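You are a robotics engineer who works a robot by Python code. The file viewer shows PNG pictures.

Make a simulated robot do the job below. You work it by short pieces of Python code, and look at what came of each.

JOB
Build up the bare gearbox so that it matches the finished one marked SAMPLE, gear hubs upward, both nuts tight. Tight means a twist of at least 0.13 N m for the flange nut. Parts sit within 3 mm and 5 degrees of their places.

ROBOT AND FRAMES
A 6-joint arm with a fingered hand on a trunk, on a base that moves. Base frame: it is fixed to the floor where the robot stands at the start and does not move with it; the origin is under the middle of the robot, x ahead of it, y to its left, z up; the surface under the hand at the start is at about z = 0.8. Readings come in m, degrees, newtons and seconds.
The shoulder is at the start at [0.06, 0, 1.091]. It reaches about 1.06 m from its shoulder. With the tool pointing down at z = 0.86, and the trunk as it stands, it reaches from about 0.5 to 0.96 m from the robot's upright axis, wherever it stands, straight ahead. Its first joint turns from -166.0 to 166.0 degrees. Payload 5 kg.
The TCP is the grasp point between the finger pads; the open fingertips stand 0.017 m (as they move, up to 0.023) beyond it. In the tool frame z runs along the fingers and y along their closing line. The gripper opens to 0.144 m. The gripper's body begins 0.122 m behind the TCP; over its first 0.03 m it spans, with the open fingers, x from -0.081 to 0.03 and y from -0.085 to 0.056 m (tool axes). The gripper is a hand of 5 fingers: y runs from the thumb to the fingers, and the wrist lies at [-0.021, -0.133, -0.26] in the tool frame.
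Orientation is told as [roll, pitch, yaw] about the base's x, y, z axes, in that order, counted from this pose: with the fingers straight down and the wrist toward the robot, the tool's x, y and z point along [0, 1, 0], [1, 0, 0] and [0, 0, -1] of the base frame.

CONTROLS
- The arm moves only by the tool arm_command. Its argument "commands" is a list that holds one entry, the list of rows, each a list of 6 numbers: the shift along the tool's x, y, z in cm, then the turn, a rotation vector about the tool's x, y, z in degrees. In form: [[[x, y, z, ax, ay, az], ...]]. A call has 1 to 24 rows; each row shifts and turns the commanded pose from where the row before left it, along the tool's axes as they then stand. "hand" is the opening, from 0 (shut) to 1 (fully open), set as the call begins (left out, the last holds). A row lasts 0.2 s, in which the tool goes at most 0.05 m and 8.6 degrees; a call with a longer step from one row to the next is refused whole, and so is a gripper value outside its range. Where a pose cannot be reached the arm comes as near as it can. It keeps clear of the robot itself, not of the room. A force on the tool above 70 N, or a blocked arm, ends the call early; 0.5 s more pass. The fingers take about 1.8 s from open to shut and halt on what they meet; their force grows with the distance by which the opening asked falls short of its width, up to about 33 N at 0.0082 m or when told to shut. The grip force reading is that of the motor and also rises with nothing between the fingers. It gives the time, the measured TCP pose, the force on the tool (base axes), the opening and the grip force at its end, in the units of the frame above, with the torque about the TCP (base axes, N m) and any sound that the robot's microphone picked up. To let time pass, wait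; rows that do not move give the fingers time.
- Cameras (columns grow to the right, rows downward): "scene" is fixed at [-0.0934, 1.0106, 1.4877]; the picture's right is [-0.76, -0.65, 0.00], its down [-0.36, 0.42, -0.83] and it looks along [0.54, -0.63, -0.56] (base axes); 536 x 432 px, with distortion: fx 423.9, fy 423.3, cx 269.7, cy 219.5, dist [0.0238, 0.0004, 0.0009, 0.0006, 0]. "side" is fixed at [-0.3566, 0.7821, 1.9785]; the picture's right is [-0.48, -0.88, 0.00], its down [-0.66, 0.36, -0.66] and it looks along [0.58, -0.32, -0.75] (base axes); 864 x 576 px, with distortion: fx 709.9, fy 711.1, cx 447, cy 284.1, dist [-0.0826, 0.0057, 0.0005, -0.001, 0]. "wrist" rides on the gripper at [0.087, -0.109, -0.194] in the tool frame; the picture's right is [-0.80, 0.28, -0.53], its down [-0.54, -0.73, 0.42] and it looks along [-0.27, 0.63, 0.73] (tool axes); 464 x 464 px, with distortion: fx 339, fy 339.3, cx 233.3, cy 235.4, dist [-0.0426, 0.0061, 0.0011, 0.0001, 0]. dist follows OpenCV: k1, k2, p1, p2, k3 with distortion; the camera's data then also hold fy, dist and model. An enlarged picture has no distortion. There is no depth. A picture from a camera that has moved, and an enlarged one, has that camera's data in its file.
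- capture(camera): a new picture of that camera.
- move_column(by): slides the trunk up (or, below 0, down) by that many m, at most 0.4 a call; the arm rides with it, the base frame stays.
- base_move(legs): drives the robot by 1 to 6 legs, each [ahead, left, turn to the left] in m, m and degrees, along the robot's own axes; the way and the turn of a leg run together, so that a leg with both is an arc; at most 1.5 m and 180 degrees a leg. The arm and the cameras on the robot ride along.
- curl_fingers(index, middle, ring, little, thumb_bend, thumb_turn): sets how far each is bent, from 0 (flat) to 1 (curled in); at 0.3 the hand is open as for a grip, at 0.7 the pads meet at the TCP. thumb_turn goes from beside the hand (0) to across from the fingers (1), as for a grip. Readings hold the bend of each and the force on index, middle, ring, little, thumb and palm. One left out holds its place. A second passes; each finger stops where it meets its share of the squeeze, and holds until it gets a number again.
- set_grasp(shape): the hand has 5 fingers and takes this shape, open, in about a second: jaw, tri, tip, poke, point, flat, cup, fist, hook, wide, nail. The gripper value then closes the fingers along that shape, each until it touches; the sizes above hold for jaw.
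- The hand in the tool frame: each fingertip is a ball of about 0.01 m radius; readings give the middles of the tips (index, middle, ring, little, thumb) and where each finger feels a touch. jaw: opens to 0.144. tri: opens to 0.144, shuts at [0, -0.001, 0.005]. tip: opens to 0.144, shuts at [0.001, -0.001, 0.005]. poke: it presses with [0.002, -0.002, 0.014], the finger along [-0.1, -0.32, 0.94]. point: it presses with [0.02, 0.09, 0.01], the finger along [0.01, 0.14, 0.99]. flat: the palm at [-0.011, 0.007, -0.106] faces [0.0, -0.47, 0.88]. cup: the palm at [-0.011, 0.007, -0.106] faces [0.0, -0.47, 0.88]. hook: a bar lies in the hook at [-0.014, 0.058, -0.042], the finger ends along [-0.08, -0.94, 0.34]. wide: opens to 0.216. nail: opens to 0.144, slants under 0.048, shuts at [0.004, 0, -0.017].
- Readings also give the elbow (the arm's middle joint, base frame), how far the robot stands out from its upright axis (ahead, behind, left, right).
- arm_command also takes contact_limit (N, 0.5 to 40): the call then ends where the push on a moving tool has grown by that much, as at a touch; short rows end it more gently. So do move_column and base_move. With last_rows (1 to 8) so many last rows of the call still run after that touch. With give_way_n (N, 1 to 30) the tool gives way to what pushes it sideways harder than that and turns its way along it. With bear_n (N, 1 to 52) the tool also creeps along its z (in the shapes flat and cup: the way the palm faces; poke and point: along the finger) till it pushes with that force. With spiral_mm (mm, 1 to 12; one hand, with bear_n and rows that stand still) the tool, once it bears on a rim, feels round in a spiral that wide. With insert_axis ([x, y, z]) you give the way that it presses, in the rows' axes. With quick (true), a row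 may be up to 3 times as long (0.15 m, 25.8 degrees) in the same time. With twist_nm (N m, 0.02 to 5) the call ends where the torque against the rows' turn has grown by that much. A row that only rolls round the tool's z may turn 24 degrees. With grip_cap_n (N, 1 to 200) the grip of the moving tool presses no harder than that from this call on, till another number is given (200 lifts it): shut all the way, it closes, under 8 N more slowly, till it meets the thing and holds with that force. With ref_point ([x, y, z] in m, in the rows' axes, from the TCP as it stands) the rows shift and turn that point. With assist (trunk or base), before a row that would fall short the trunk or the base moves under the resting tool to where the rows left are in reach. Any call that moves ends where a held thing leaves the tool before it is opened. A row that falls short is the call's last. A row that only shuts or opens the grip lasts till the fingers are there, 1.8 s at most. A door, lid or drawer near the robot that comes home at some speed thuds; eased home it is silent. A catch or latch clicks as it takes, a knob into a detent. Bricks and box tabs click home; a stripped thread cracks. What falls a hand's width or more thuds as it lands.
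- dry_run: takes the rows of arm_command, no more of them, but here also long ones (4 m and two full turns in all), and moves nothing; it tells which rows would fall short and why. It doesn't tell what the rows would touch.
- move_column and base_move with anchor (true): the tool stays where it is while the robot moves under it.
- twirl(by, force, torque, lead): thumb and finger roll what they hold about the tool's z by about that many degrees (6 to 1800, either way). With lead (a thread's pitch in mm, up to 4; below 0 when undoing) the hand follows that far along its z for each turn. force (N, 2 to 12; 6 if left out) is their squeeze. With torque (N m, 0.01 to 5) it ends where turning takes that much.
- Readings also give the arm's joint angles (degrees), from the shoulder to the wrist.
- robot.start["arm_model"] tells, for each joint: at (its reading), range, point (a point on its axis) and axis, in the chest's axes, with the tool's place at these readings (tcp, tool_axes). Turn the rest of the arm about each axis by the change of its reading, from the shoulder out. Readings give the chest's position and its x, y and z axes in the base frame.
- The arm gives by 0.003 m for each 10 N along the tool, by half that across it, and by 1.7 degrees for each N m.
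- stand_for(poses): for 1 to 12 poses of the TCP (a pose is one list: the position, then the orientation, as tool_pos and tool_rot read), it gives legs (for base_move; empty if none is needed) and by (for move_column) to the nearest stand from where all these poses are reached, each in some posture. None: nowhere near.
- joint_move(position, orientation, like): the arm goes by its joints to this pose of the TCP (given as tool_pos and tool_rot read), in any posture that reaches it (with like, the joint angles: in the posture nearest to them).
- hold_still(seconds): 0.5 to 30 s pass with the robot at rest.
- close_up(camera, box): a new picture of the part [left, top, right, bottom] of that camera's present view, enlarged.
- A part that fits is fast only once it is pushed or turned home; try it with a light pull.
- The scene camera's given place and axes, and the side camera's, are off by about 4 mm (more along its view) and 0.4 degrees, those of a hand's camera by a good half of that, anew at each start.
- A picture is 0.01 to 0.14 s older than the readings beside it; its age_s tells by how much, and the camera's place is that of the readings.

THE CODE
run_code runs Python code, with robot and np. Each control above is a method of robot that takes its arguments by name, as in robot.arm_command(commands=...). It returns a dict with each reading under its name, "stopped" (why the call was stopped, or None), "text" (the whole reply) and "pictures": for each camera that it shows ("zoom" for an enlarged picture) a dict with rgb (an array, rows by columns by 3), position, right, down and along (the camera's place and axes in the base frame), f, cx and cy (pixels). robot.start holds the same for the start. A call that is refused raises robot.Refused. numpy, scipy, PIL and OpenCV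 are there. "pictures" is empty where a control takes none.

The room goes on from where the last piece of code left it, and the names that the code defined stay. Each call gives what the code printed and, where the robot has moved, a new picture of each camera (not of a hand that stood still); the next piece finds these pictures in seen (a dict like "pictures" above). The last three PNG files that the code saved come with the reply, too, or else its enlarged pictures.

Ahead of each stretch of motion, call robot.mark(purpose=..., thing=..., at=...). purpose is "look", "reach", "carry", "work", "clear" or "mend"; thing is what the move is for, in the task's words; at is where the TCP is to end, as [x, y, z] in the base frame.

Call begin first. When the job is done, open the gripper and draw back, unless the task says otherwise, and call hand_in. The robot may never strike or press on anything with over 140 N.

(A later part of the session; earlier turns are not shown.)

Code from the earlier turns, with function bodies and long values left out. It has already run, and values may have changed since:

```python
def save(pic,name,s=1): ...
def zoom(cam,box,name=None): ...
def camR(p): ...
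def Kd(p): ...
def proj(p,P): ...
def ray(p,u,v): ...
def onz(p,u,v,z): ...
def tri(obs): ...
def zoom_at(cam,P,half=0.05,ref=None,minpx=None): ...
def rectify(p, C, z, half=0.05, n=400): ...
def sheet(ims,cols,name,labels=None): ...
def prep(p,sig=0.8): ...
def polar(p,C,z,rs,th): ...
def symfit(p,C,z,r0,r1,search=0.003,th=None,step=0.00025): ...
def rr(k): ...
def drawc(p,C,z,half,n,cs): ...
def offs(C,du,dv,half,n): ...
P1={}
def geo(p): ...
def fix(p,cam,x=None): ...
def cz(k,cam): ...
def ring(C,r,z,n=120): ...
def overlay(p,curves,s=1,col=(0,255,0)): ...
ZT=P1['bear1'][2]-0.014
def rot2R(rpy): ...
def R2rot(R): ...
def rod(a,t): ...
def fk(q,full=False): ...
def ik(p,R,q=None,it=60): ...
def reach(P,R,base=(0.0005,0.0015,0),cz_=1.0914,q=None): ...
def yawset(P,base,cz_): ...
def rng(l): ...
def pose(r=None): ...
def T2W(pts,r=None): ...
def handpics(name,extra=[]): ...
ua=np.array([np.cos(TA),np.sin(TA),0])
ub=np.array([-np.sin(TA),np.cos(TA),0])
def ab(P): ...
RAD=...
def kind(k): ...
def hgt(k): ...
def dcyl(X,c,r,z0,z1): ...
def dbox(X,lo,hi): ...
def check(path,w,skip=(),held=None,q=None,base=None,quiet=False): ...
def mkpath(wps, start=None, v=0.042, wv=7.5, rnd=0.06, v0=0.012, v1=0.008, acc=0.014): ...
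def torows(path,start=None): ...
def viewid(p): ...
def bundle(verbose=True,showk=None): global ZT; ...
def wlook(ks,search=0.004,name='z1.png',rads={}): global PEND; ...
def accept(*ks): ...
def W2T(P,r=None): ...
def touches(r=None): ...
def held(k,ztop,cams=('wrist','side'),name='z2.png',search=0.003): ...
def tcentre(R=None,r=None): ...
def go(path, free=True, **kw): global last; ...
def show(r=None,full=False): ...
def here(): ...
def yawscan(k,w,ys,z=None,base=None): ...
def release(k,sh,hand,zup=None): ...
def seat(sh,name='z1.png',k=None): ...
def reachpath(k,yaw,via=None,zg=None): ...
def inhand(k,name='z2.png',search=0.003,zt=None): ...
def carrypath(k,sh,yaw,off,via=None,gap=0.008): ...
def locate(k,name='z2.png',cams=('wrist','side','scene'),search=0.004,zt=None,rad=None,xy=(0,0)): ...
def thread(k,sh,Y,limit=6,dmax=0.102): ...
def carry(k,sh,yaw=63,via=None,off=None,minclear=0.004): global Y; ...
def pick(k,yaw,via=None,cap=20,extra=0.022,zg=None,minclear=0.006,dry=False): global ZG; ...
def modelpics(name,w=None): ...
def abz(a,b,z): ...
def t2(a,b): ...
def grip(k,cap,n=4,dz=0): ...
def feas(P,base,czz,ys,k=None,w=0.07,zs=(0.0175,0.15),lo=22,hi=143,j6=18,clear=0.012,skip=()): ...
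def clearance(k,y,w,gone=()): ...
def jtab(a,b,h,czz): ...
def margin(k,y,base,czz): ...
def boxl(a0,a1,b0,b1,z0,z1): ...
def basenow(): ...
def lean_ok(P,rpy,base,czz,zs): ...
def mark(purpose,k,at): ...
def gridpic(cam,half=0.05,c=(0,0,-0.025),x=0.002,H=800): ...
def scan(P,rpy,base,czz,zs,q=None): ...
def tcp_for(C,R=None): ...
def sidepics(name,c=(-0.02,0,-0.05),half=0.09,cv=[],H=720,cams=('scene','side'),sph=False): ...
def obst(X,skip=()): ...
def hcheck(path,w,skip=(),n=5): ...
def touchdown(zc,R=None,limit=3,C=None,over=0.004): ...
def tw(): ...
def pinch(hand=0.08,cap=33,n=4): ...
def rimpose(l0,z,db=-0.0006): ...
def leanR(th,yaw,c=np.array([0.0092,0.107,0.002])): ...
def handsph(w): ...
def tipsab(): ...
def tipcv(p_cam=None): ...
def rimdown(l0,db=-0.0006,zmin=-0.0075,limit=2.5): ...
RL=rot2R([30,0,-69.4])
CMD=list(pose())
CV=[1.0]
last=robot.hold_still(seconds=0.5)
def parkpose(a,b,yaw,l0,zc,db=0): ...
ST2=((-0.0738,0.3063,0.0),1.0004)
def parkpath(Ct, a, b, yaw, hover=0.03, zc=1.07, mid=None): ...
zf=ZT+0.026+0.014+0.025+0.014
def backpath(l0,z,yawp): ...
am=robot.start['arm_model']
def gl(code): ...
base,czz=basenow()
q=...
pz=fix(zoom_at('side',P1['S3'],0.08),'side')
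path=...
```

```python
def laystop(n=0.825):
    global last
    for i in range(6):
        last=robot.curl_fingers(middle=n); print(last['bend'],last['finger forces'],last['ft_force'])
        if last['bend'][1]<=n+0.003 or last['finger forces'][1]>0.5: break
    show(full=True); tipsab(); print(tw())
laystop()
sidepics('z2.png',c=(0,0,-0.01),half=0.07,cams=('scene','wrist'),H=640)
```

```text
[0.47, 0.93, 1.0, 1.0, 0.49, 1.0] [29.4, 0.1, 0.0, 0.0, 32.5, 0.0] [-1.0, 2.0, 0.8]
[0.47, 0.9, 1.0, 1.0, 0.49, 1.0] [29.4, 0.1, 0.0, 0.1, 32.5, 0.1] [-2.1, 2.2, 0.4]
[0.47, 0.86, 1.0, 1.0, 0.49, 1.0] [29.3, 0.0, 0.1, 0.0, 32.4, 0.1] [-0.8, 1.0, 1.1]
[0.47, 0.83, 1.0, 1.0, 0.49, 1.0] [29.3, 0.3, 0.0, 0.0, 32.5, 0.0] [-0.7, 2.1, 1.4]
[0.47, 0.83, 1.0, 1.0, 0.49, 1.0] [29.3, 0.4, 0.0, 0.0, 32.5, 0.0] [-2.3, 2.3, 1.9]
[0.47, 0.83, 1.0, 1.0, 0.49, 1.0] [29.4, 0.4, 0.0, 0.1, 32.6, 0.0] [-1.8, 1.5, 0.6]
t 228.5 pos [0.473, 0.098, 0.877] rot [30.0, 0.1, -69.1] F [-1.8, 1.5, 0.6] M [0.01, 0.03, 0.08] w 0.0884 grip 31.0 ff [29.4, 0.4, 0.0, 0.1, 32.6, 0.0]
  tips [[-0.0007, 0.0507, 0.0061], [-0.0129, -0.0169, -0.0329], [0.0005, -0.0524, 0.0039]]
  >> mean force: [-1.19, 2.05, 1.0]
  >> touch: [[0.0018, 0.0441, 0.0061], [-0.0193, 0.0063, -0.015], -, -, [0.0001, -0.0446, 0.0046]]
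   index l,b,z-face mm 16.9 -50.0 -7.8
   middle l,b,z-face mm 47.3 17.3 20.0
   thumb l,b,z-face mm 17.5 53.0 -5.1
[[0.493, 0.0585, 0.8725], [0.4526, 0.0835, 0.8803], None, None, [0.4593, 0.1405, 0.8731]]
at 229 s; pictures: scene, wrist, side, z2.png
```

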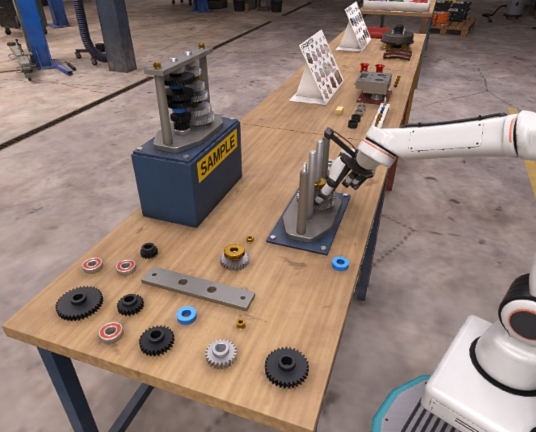

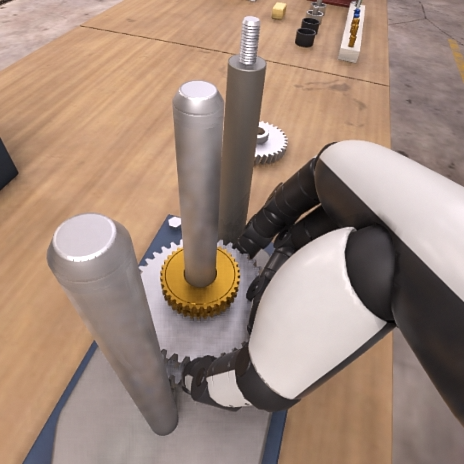

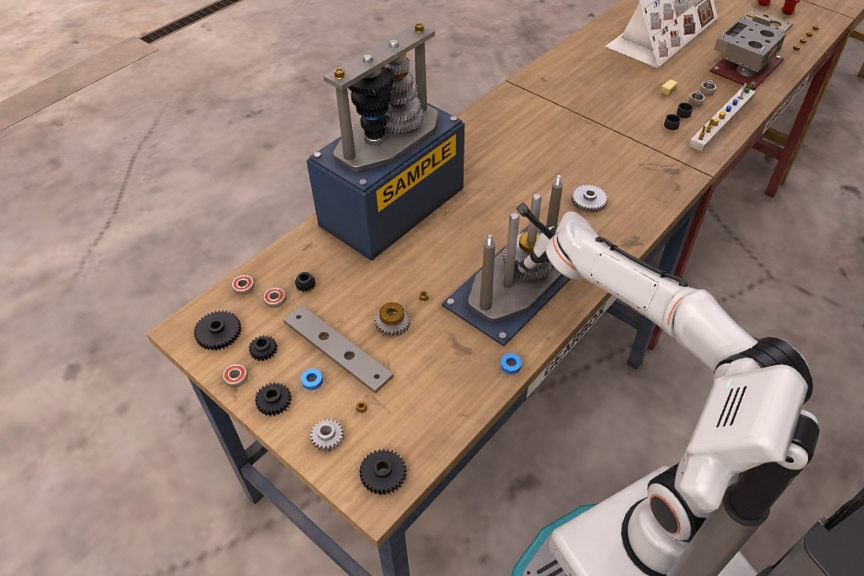

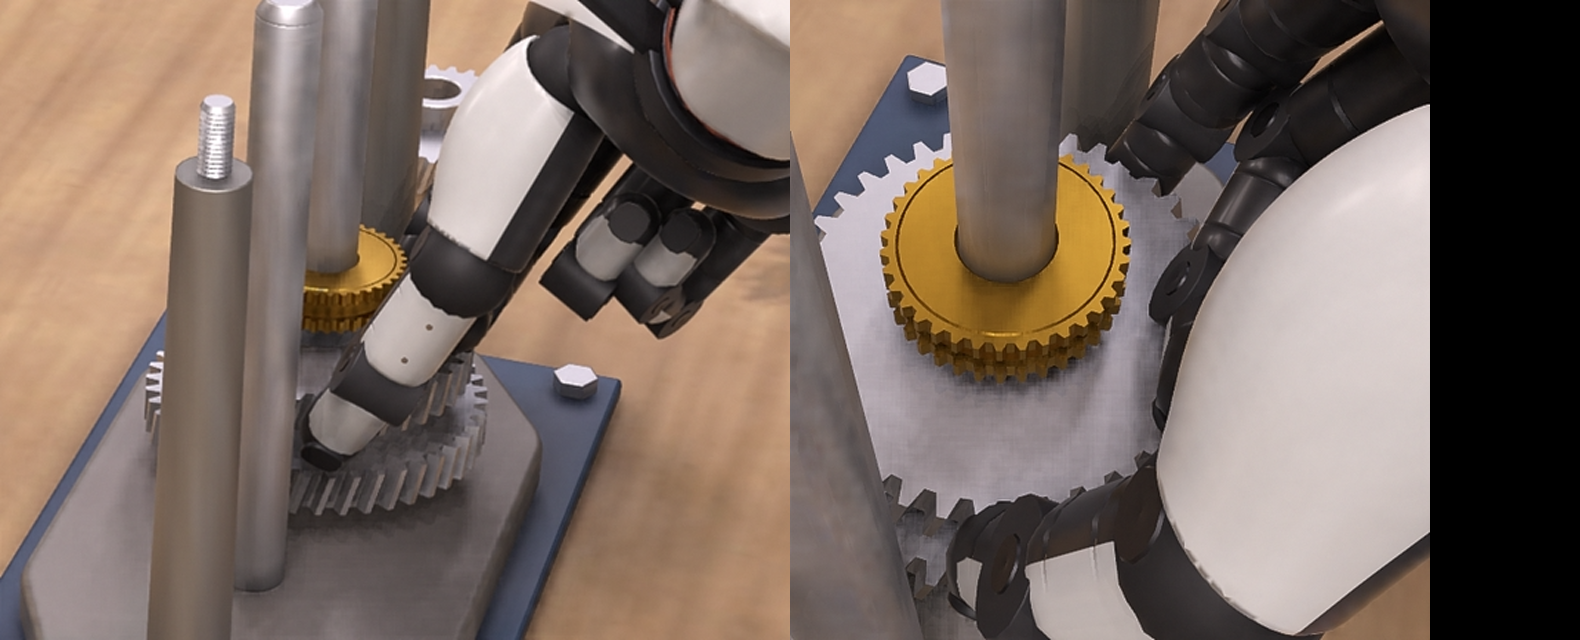

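```python
p,R=here(); p1=p+0.003*ub-0.001*ua
mark('carry','S2',p1+[0,0,0.015])
go([(p+(p1-p)*0.5+[0,0,0.002],R),(p1+[0,0,0.006],R),(p1+[0,0,0.011],R),(p1+[0,0,0.015],R)],free=False); show(full=True); tipsab(); print(last['bend'], tw())
sidepics('z2.png',c=(0,0,-0.01),half=0.07,cams=('scene','wrist'),H=640)
```

```text
t 229.8 pos [0.4729, 0.0989, 0.8867] rot [29.7, -0.1, -69.6] F [-1.1, -1.2, -10.4] M [-0.06, 0.15, -0.03] w 0.0883 grip 32.2 ff [30.7, 5.0, 0.1, 0.0, 29.4, 0.0]
  >> touch: [[-0.0004, 0.0447, 0.0062], [-0.0203, 0.0075, -0.0136], -, -, [-0.0007, -0.0447, 0.0039]]
  miss mm [ 1.   0.3 -4. ]
t 229.8 pos [0.4729, 0.0989, 0.8867] rot [29.7, -0.1, -69.6] F [-1.1, -1.2, -10.4] M [-0.06, 0.15, -0.03] w 0.0883 grip 32.2 ff [30.7, 5.0, 0.1, 0.0, 29.4, 0.0]
  tips [[-0.0015, 0.0507, 0.0062], [-0.0125, -0.017, -0.0298], [-0.002, -0.0521, 0.0039]]
  >> touch: [[-0.0004, 0.0447, 0.0062], [-0.0203, 0.0075, -0.0136], -, -, [-0.0007, -0.0447, 0.0039]]
   index l,b,z-face mm 17.8 -49.2 1.6
   middle l,b,z-face mm 44.9 18.6 27.3
   thumb l,b,z-face mm 19.0 53.6 3.1
[0.47, 0.82, 1.0, 1.0, 0.49, 1.0] [[0.491, 0.0579, 0.8812], [0.4527, 0.0834, 0.8885], None, None, [0.4586, 0.1413, 0.8829]]
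at 230 s; pictures: scene, wrist, side, z2.png
```

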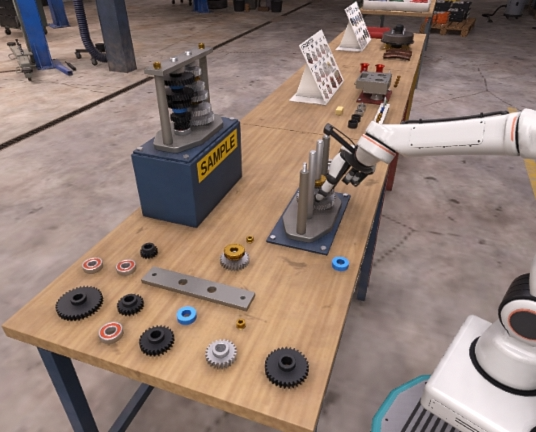

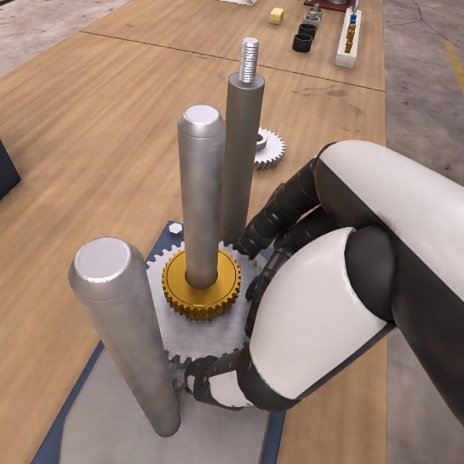

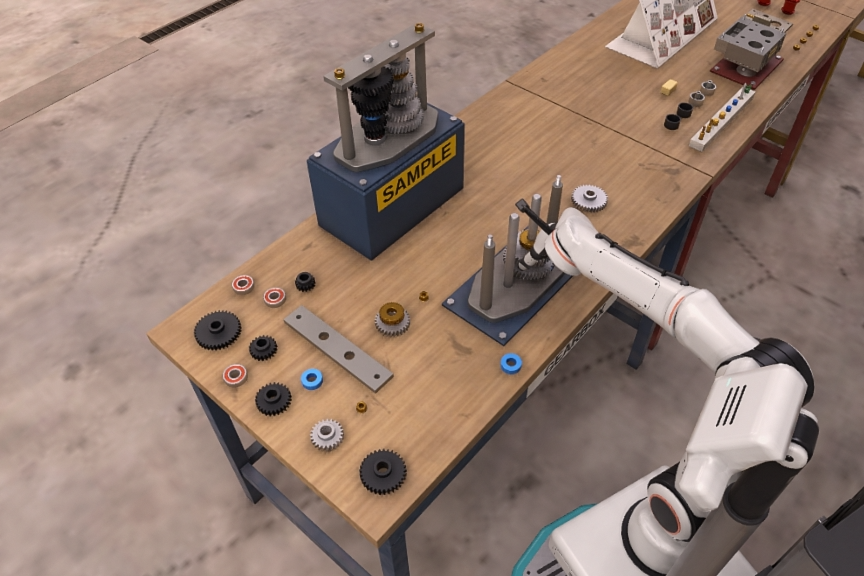

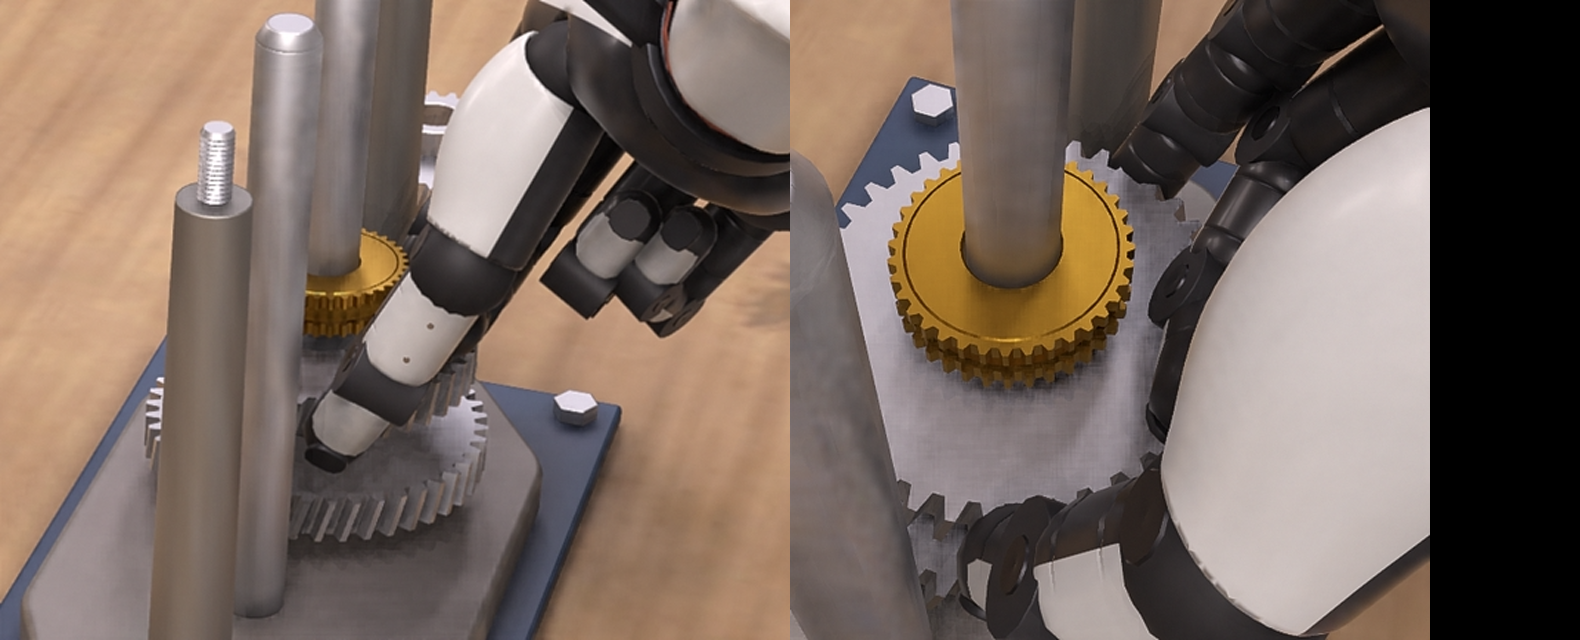

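```python
p,R=here(); p1=p-0.0005*ub
path=[(np.r_[p1[:2],z],R) for z in (0.894,0.908,0.928,0.95,0.972,0.992,1.007,1.017,1.022)]
print(robot.dry_run(commands=[torows(path,here())])['text'][:40])
mark('carry','S2',path[-1][0]); go(path,free=False); show(full=True); tipsab(); print(last['bend'], tw())
sidepics('z2.png',c=(0,0,-0.01),half=0.07,cams=('scene','wrist'),H=640)
```

```text
every row is in reach
fingertips at the 
t 231.1 pos [0.4729, 0.0967, 0.9364] rot [30.3, -0.1, -69.4] F [0.4, -0.1, -1.2] M [-0.03, 0.0, 0.01] w 0.0238 grip 0.0 ff [0.0, 0.0, 0.0, 0.0, 0.0, 0.0]
  >> stopped in row 5: the held thing left the tool; the commanded pose is now the measured one
  miss mm [ -0.2  -1.7 -85.6]
t 231.1 pos [0.4729, 0.0967, 0.9364] rot [30.3, -0.1, -69.4] F [0.4, -0.1, -1.2] M [-0.03, 0.0, 0.01] w 0.0238 grip 0.0 ff [0.0, 0.0, 0.0, 0.0, 0.0, 0.0]
  tips [[0.002, 0.0271, 0.0034], [-0.0129, -0.0161, -0.0293], [0.0046, -0.012, -0.0032]]
  >> stopped in row 5: the held thing left the tool; the commanded pose is now the measured one
   index l,b,z-face mm 16.7 -27.7 55.4
   middle l,b,z-face mm 46.0 15.6 76.1
   thumb l,b,z-face mm 17.8 11.5 62.4
[0.62, 0.82, 1.0, 1.0, 0.6, 1.0] []
at 231 s; pictures: scene, wrist, side, z2.png
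```

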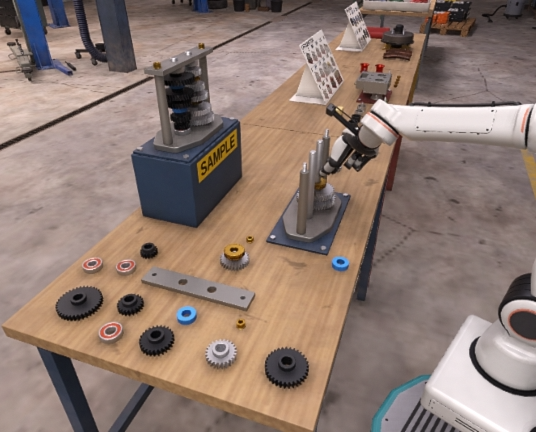

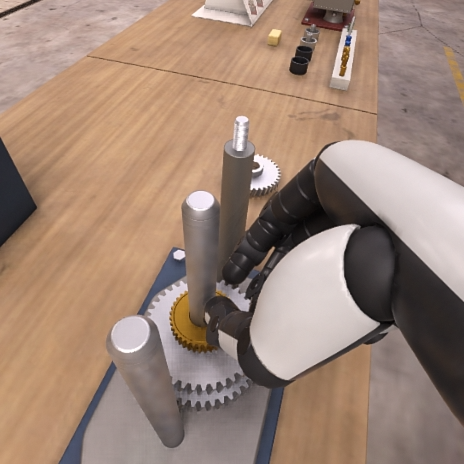

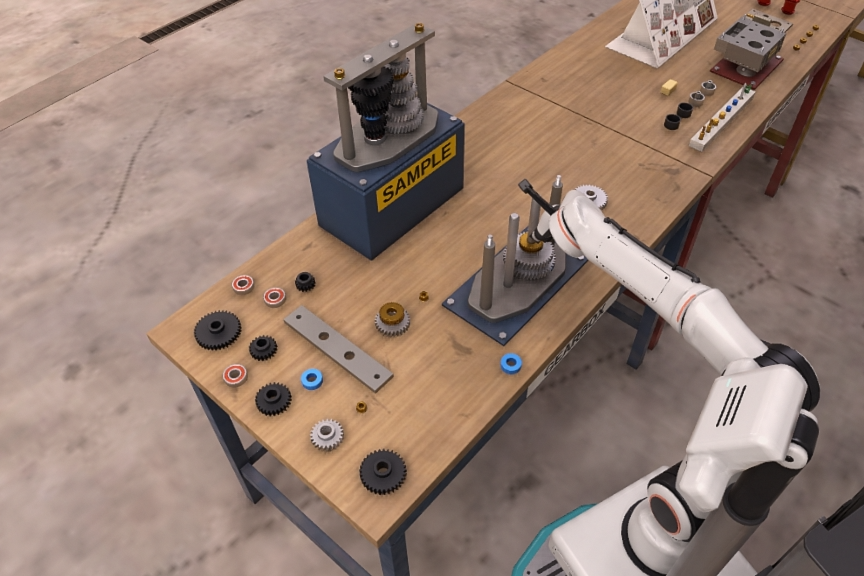

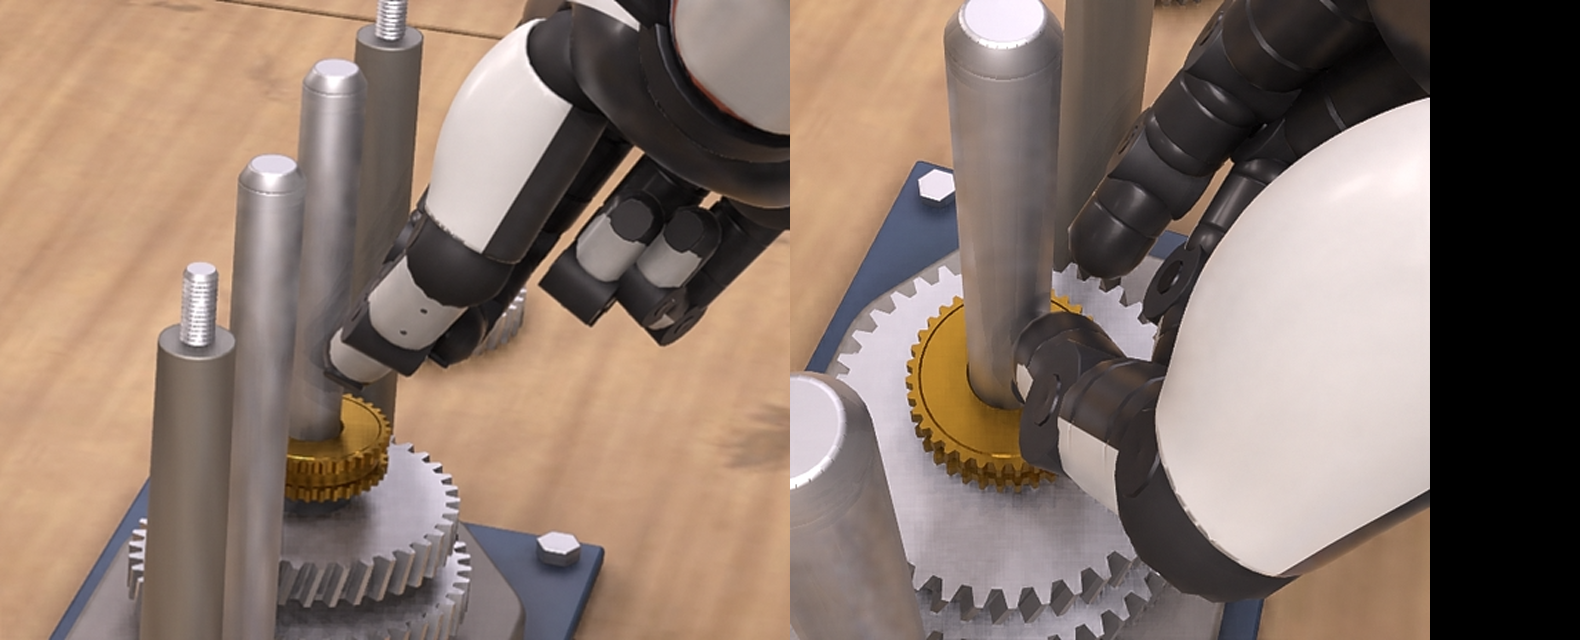

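```python
CMD[0],CMD[1]=pose(); CV[0]=1.0
db=0.0008
path=[(rimpose(l,zf+z,db),RL) for l,z in ((0.021,0.057),(0.024,0.054),(0.025,0.048),(0.025,0.038),(0.025,0.024),(0.024,0.012),(0.0235,0.003),(0.0225,-0.004),(0.021,-0.008))]
hcheck(path,0.093,skip=('on_S2',)); print(robot.dry_run(commands=[torows(path,here())])['text'][:40])
mark('reach','S2',rimpose(0.0115,zf-0.009,db)); go(path,hand=0.63); tipsab(); print(tw())
```

```text
[('postR', (0.0063, 8, 1)), ('on_S1', (0.0066, 8, 0)), ('shA', (0.0072, 8, 10)), ('on_brass2', (0.0205, 8, 6)), ('gbase', (0.0345, 8, 0))]
every row is in reach
fingertips at the 
t 233.4 pos [0.4672, 0.0983, 0.8736] rot [30.2, -0.1, -69.4] F [0.3, 0.7, 0.0] M [0.01, 0.04, 0.01] w 0.0897 grip 0.0 ff [0.1, 0.0, 0.0, 0.1, 0.0, 0.0]
  tips [[-0.0008, 0.0551, 0.0062], [-0.0119, -0.0046, -0.0667], [0.0, -0.0574, 0.0039]]
  miss mm [-1.8  1.6 -1.7]
   index l,b,z-face mm 22.5 -52.2 -11.2
   middle l,b,z-face mm 68.7 7.6 46.2
   thumb l,b,z-face mm 22.9 60.3 -9.0
[]
at 233 s; pictures: scene, wrist, side
```

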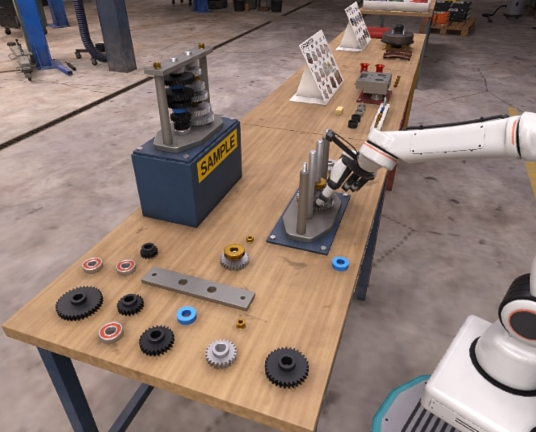

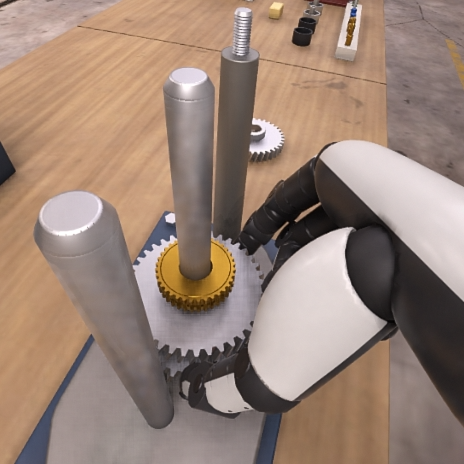

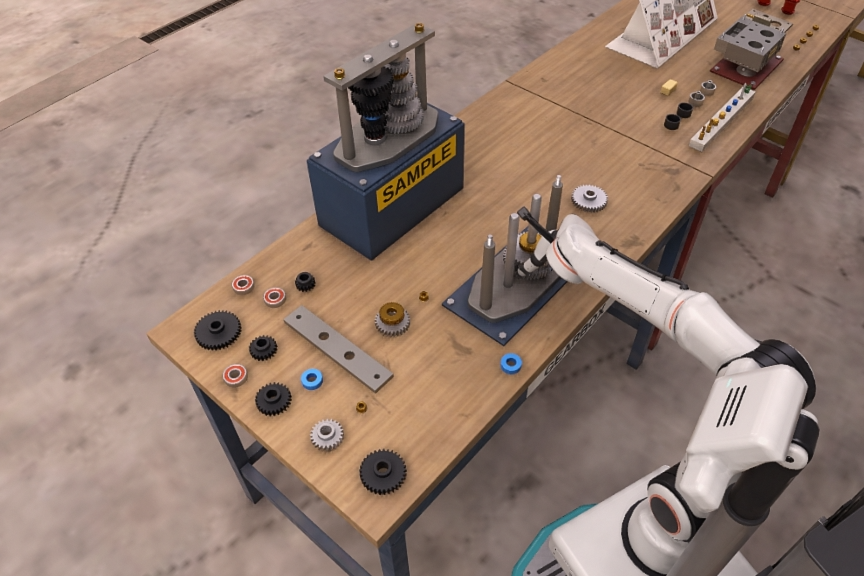

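```python
p,R=here()
path=[(p+da*ua+d*ub+[0,0,0.0004],R) for da,d in ((0.002,-0.002),(0.005,-0.003),(0.008,-0.003),(0.0098,-0.003),(0.0112,-0.003))]
go(path,contact_limit=2.5); tipsab(); print(tw())
if not last['stopped']:
    pinch(0.495,33,3); tipsab()
sidepics('z2.png',c=(0,0,-0.01),half=0.07,cams=('scene','wrist'),H=640)
```

```text
t 235.2 pos [0.4789, 0.0999, 0.875] rot [30.2, 0.0, -69.4] F [-2.1, 0.9, -0.7] M [-0.01, 0.02, 0.02] w 0.0925 grip 0.1 ff [0.6, 0.0, 0.0, 0.1, 2.2, 0.0]
  >> touch: [[0.004, 0.0583, 0.0072], -, -, -, [0.0022, -0.0539, 0.0055]]
  >> stopped in row 5: the force on the tool changed by as much as was asked; the commanded pose now lies on the row's line, as far along as the tool got
  miss mm [-0.7  1.2  0.2]
   index l,b,z-face mm 10.9 -54.8 -9.9
   middle l,b,z-face mm 57.2 4.9 47.6
   thumb l,b,z-face mm 11.0 58.1 -8.6
[[0.506, 0.0478, 0.8708], None, None, None, [0.4643, 0.152, 0.8714]]
at 235 s; pictures: scene, wrist, side, z2.png
```

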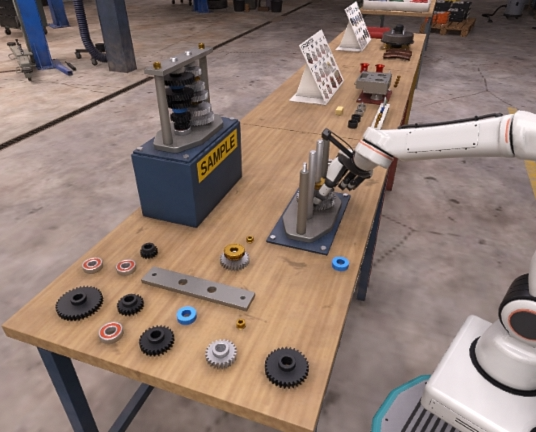

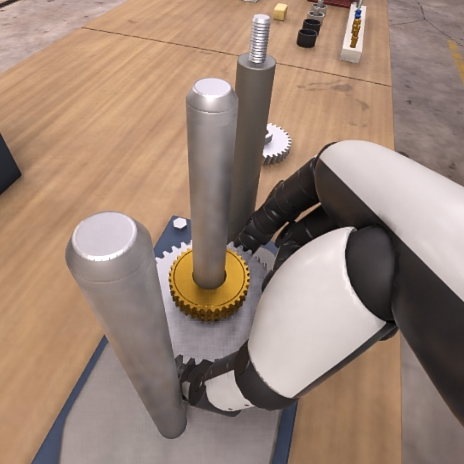

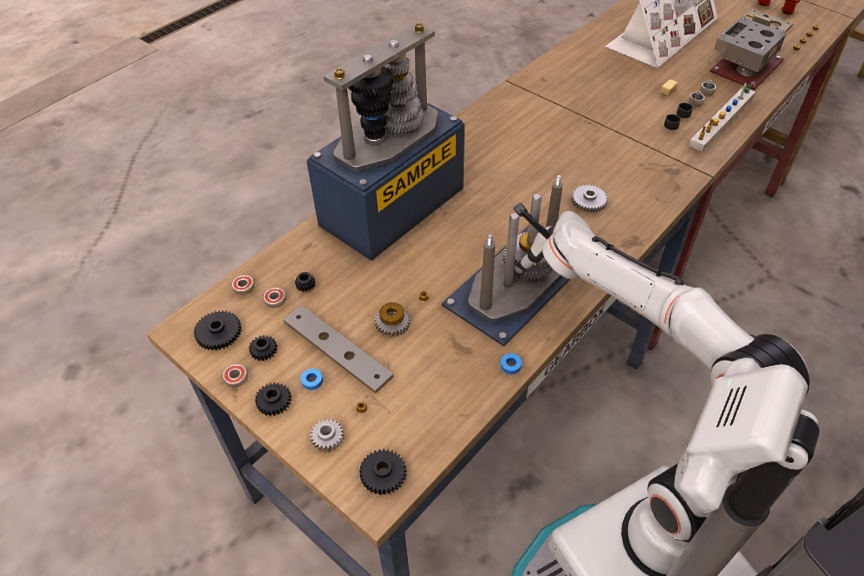

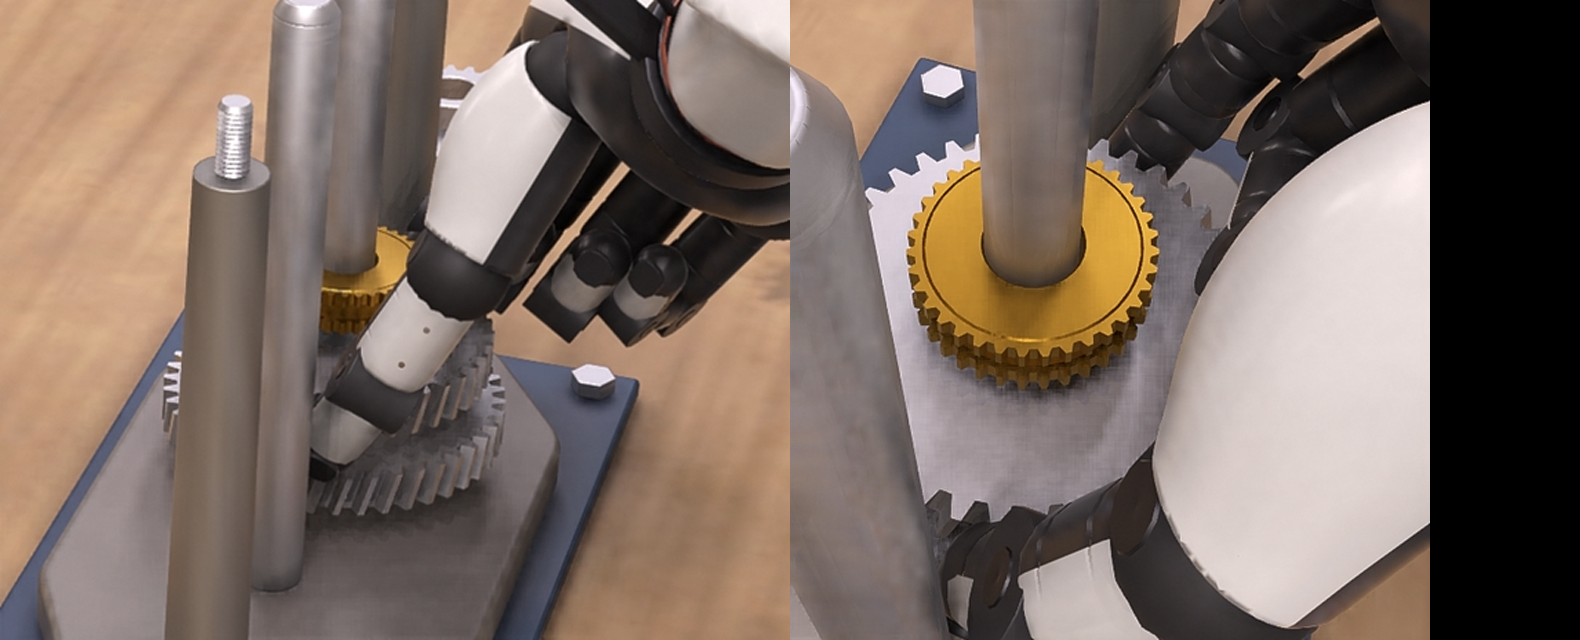

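```python
pinch(0.505,33,3); tipsab()
def laystop(n=0.825):
    global last
    for i in range(6):
        last=robot.curl_fingers(middle=n); print(last['bend'],last['finger forces'],last['ft_force'])
        if last['bend'][1]<=n+0.006 or last['touch'][1] is not None: break
    show(full=True); tipsab(); print(tw())
laystop(0.835)
sidepics('z2.png',c=(0,0,-0.01),half=0.07,cams=('scene','wrist'),H=640)
```

```text
t 236.3 pos [0.4791, 0.1004, 0.8748] rot [30.2, -0.1, -69.4] F [-1.1, 0.2, -0.9] M [0.06, 0.02, -0.04] w 0.0812 grip 33.4 ff [31.0, 0.1, 0.1, 0.0, 33.2, 0.1]
  tips [[-0.0005, 0.0512, 0.0046], [-0.0121, -0.0053, -0.0744], [-0.0006, -0.0541, 0.0037]]
  >> mean force: [-1.3, -0.26, 0.21]
  >> touch: [[0.0012, 0.0466, 0.0063], -, -, -, [0.0005, -0.0458, 0.0046]]
  miss mm [ 0.2  0.5 -0.2]
  touch world [[0.4994, 0.0583, 0.87], None, None, None, [0.4656, 0.1442, 0.871]]
   index l,b,z-face mm 11.1 -50.5 -8.4
   middle l,b,z-face mm 60.9 6.1 53.9
   thumb l,b,z-face mm 11.7 54.8 -7.9
[0.46, 0.92, 1.0, 1.0, 0.49, 1.0] [30.5, 0.0, 0.0, 0.1, 33.3, 0.1] [-1.3, 0.3, -0.3]
[0.46, 0.89, 1.0, 1.0, 0.49, 1.0] [30.5, 0.0, 0.0, 0.1, 33.3, 0.0] [-1.4, 1.8, -0.1]
[0.46, 0.85, 1.0, 1.0, 0.49, 1.0] [30.5, 0.0, 0.1, 0.1, 33.3, 0.0] [-1.2, 1.4, 0.8]
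[0.45, 0.83, 1.0, 1.0, 0.51, 1.0] [18.4, 7.1, 0.1, 0.0, 28.5, 0.1] [-2.0, 7.5, 0.4]
t 240.3 pos [0.4786, 0.1011, 0.8743] rot [29.9, -0.2, -69.2] F [-2.0, 7.5, 0.4] M [-0.06, 0.18, 0.09] w 0.0915 grip 26.9 ff [18.4, 7.1, 0.1, 0.0, 28.5, 0.1]
  tips [[-0.0012, 0.0555, 0.0056], [-0.0133, -0.0172, -0.0343], [-0.0026, -0.0517, 0.0043]]
  >> mean force: [-1.68, 2.99, 0.13]
  >> touch: [[0.0011, 0.048, 0.0055], [-0.0195, 0.0054, -0.0159], -, -, [-0.0019, -0.0435, 0.0047]]
   index l,b,z-face mm 11.3 -54.0 -10.1
   middle l,b,z-face mm 41.9 18.7 18.2
   thumb l,b,z-face mm 13.5 53.2 -10.0
[[0.4991, 0.0575, 0.8702], [0.4573, 0.0872, 0.8784], None, None, [0.4638, 0.142, 0.8691]]
at 240 s; pictures: scene, wrist, side, z2.png
```

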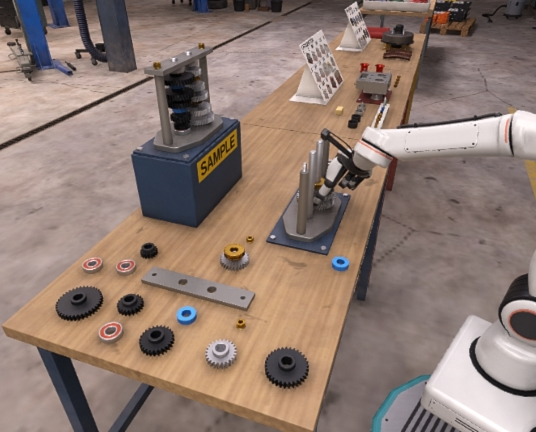

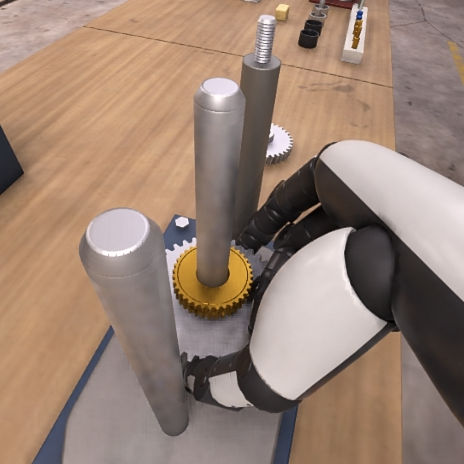

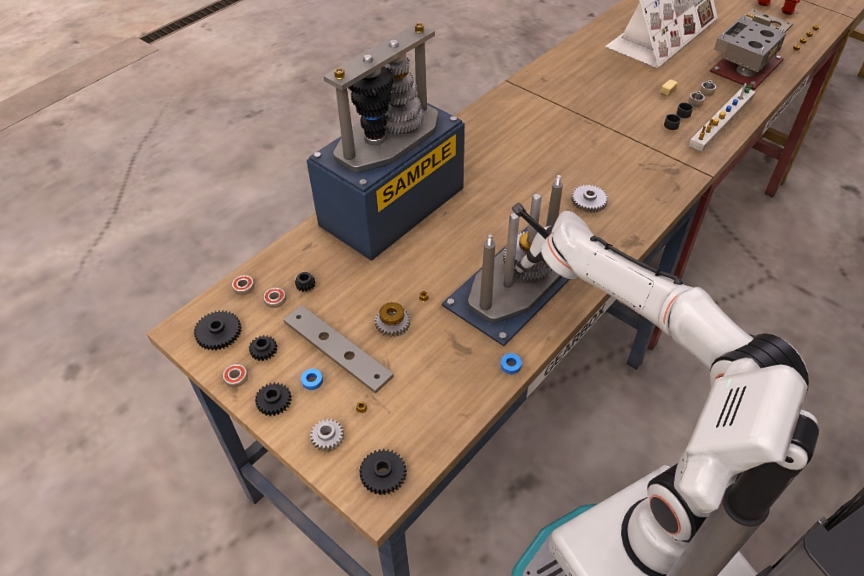

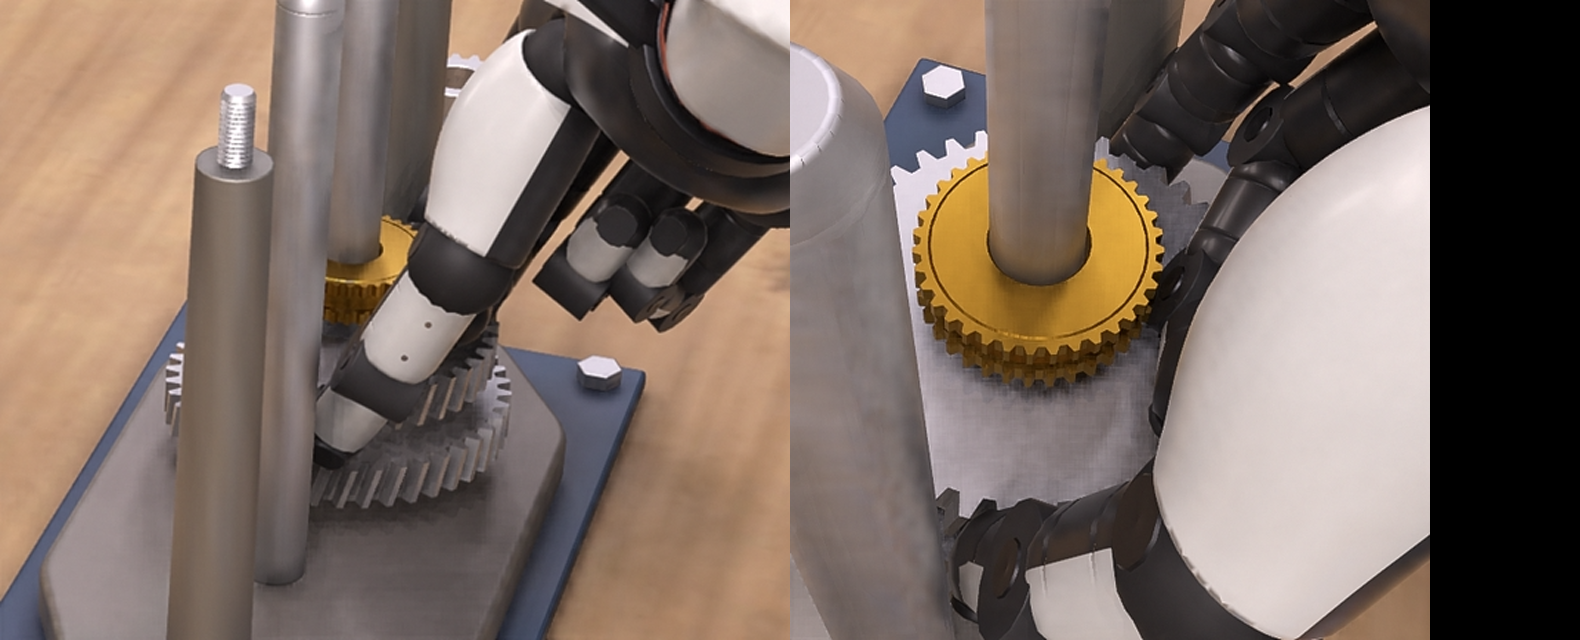

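```python
last=robot.curl_fingers(middle=0.843); show(full=True); tipsab(); print(last['bend'],tw())
```

```text
t 241.2 pos [0.4782, 0.1013, 0.874] rot [30.1, -0.1, -69.1] F [-3.4, 8.1, -0.1] M [0.07, 0.03, 0.06] w 0.0915 grip 23.0 ff [18.2, 0.0, 0.0, 0.1, 28.1, 0.0]
  tips [[0.0002, 0.0558, 0.005], [-0.0144, -0.0196, -0.0367], [-0.002, -0.0507, 0.004]]
  >> mean force: [-3.81, 8.1, -0.06]
  >> touch: [[0.0008, 0.0485, 0.0067], -, -, -, [-0.0007, -0.0435, 0.005]]
   index l,b,z-face mm 10.6 -53.9 -9.2
   middle l,b,z-face mm 44.5 21.4 19.4
   thumb l,b,z-face mm 13.5 52.6 -9.7
[0.45, 0.84, 1.0, 1.0, 0.51, 1.0] [[0.4993, 0.0574, 0.8687], None, None, None, [0.4645, 0.1426, 0.8692]]
at 241 s; pictures: scene, wrist, side
```

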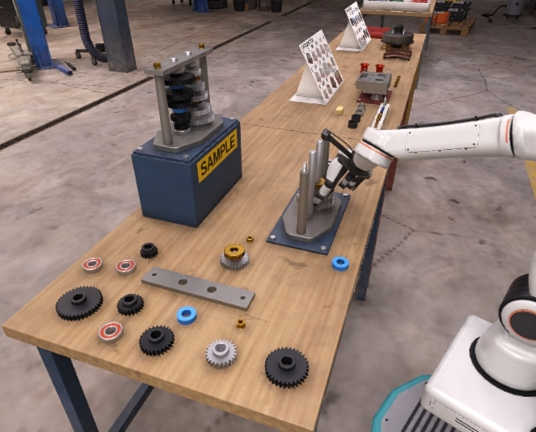

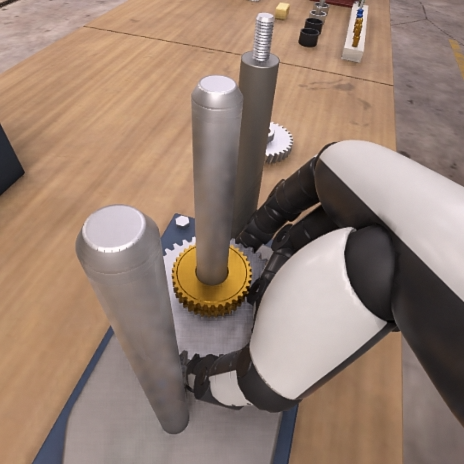

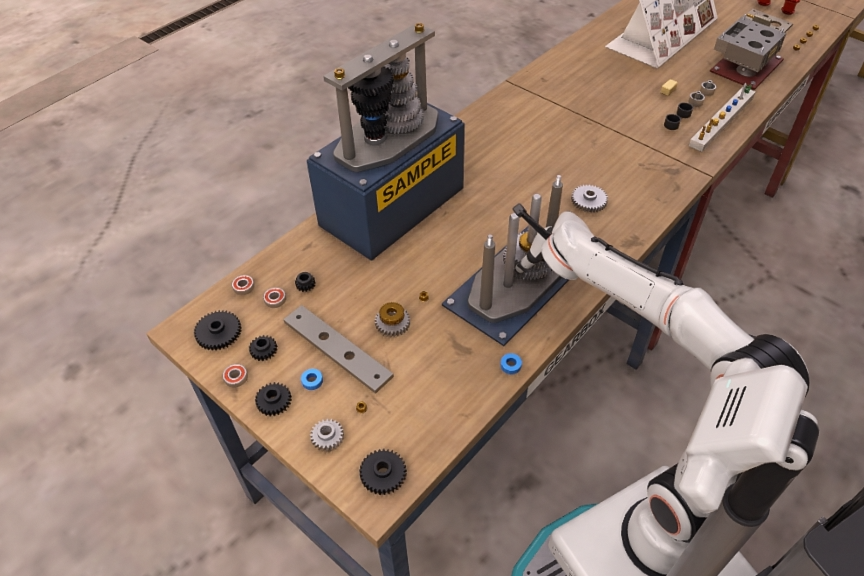

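```python
pinch(0.50,33,3); tipsab()
laystop(0.843)
```

```text
t 242.5 pos [0.4787, 0.0998, 0.8743] rot [30.1, -0.2, -69.2] F [-3.5, 4.8, -0.9] M [0.07, 0.06, 0.07] w 0.0792 grip 29.9 ff [28.8, 0.0, 0.0, 0.0, 35.4, 0.0]
  tips [[0.0001, 0.0535, 0.0052], [-0.0119, -0.0081, -0.0802], [-0.0015, -0.053, 0.0035]]
  >> mean force: [-2.87, 5.59, 0.11]
  >> touch: [[0.0012, 0.0473, 0.0058], -, -, -, [-0.0008, -0.0455, 0.0055]]
  miss mm [-0.2 -0.1 -0.7]
  touch world [[0.4992, 0.057, 0.87], None, None, None, [0.4645, 0.1431, 0.869]]
   index l,b,z-face mm 10.7 -53.2 -9.1
   middle l,b,z-face mm 64.1 8.5 58.6
   thumb l,b,z-face mm 13.3 53.3 -8.8
[0.46, 0.93, 1.0, 1.0, 0.5, 1.0] [27.6, 0.0, 0.0, 0.1, 33.8, 0.0] [-3.8, 3.4, -0.2]
[0.46, 0.9, 1.0, 1.0, 0.5, 1.0] [27.7, 0.0, 0.0, 0.0, 34.0, 0.1] [-2.9, 4.5, -0.6]
[0.46, 0.86, 1.0, 1.0, 0.5, 1.0] [27.8, 0.0, 0.0, 0.0, 33.9, 0.0] [-3.5, 5.0, 0.2]
[0.46, 0.84, 1.0, 1.0, 0.5, 1.0] [27.6, 1.1, 0.1, 0.0, 33.8, 0.0] [-3.5, 4.3, -0.5]
t 246.2 pos [0.4787, 0.0997, 0.8744] rot [30.1, -0.1, -69.2] F [-3.5, 4.3, -0.5] M [0.07, 0.06, 0.08] w 0.0912 grip 31.1 ff [27.6, 1.1, 0.1, 0.0, 33.8, 0.0]
  tips [[0.0001, 0.0535, 0.0052], [-0.0133, -0.0195, -0.0363], [-0.0015, -0.053, 0.0035]]
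  >> mean force: [-3.4, 4.17, -0.26]
  >> touch: [[0.0015, 0.0469, 0.0059], [-0.0198, 0.0042, -0.0175], -, -, [-0.0008, -0.0454, 0.0062]]
   index l,b,z-face mm 10.8 -53.3 -9.1
   middle l,b,z-face mm 43.4 19.7 20.0
   thumb l,b,z-face mm 13.4 53.2 -8.6
[[0.4993, 0.0574, 0.8701], [0.456, 0.0866, 0.8796], None, None, [0.4648, 0.143, 0.8686]]
at 246 s; pictures: scene, wrist, side
```

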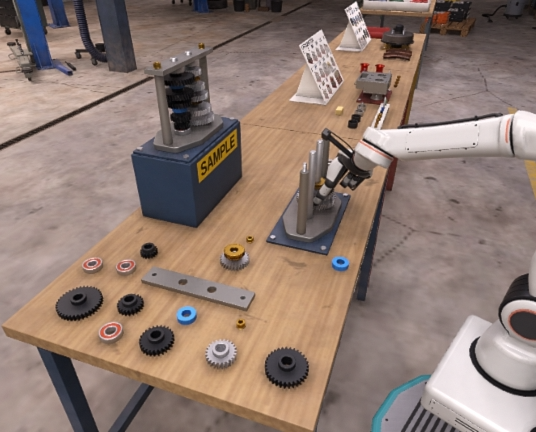

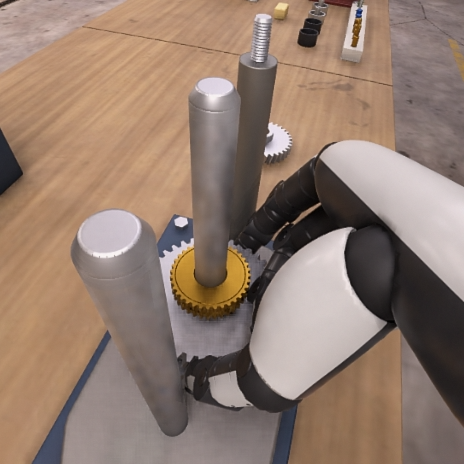

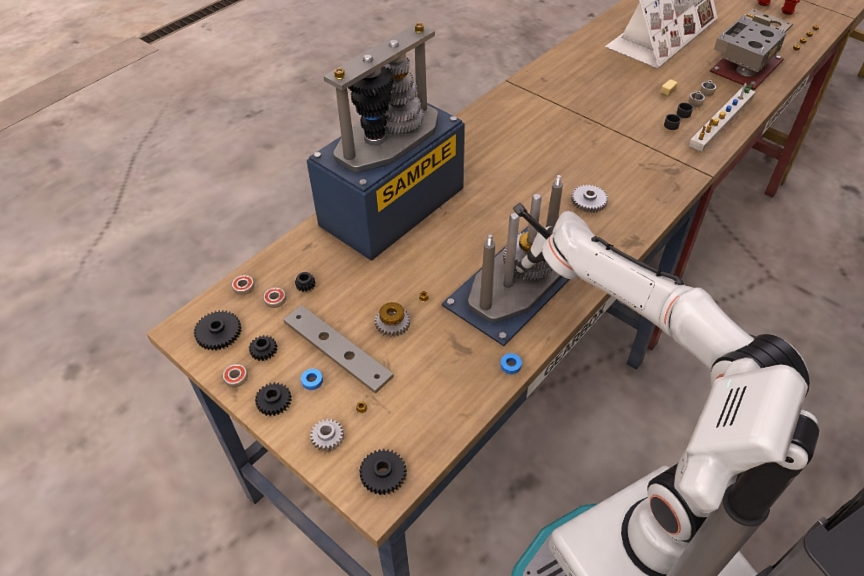

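```python
p,R=here(); p1=p+0.004*ub-0.001*ua
mark('carry','S2',p1+[0,0,0.024])
go([(p+(p1-p)*0.6+[0,0,0.001],R)]+[(p1+[0,0,z],R) for z in (0.003,0.006,0.009,0.012,0.016,0.02,0.024)],free=False); show(full=True); tipsab(); print(last['bend'], tw())
sidepics('z2.png',c=(0,0,-0.01),half=0.07,cams=('scene','wrist'),H=640)
```

```text
t 248.1 pos [0.4759, 0.1031, 0.8913] rot [29.7, 0.1, -69.4] F [0.2, 4.4, -14.5] M [0.04, 0.05, 0.08] w 0.0911 grip 23.9 ff [21.1, 0.1, 0.1, 0.0, 26.7, 0.0]
  >> touch: [[0.0008, 0.0508, 0.0063], -, -, -, [-0.0018, -0.0413, 0.0053]]
  miss mm [-0.7 -0.2 -7.7]
t 248.1 pos [0.4759, 0.1031, 0.8913] rot [29.7, 0.1, -69.4] F [0.2, 4.4, -14.5] M [0.04, 0.05, 0.08] w 0.0911 grip 23.9 ff [21.1, 0.1, 0.1, 0.0, 26.7, 0.0]
  tips [[0.0005, 0.0585, 0.0047], [-0.0135, -0.0186, -0.0365], [-0.0041, -0.0475, 0.004]]
  >> touch: [[0.0008, 0.0508, 0.0063], -, -, -, [-0.0018, -0.0413, 0.0053]]
   index l,b,z-face mm 12.3 -54.1 8.3
   middle l,b,z-face mm 44.9 22.9 37.2
   thumb l,b,z-face mm 16.6 51.9 6.8
[0.43, 0.84, 1.0, 1.0, 0.53, 1.0] [[0.4973, 0.0569, 0.8861], None, None, None, [0.4624, 0.1421, 0.8859]]
at 248 s; pictures: scene, wrist, side, z2.png
```

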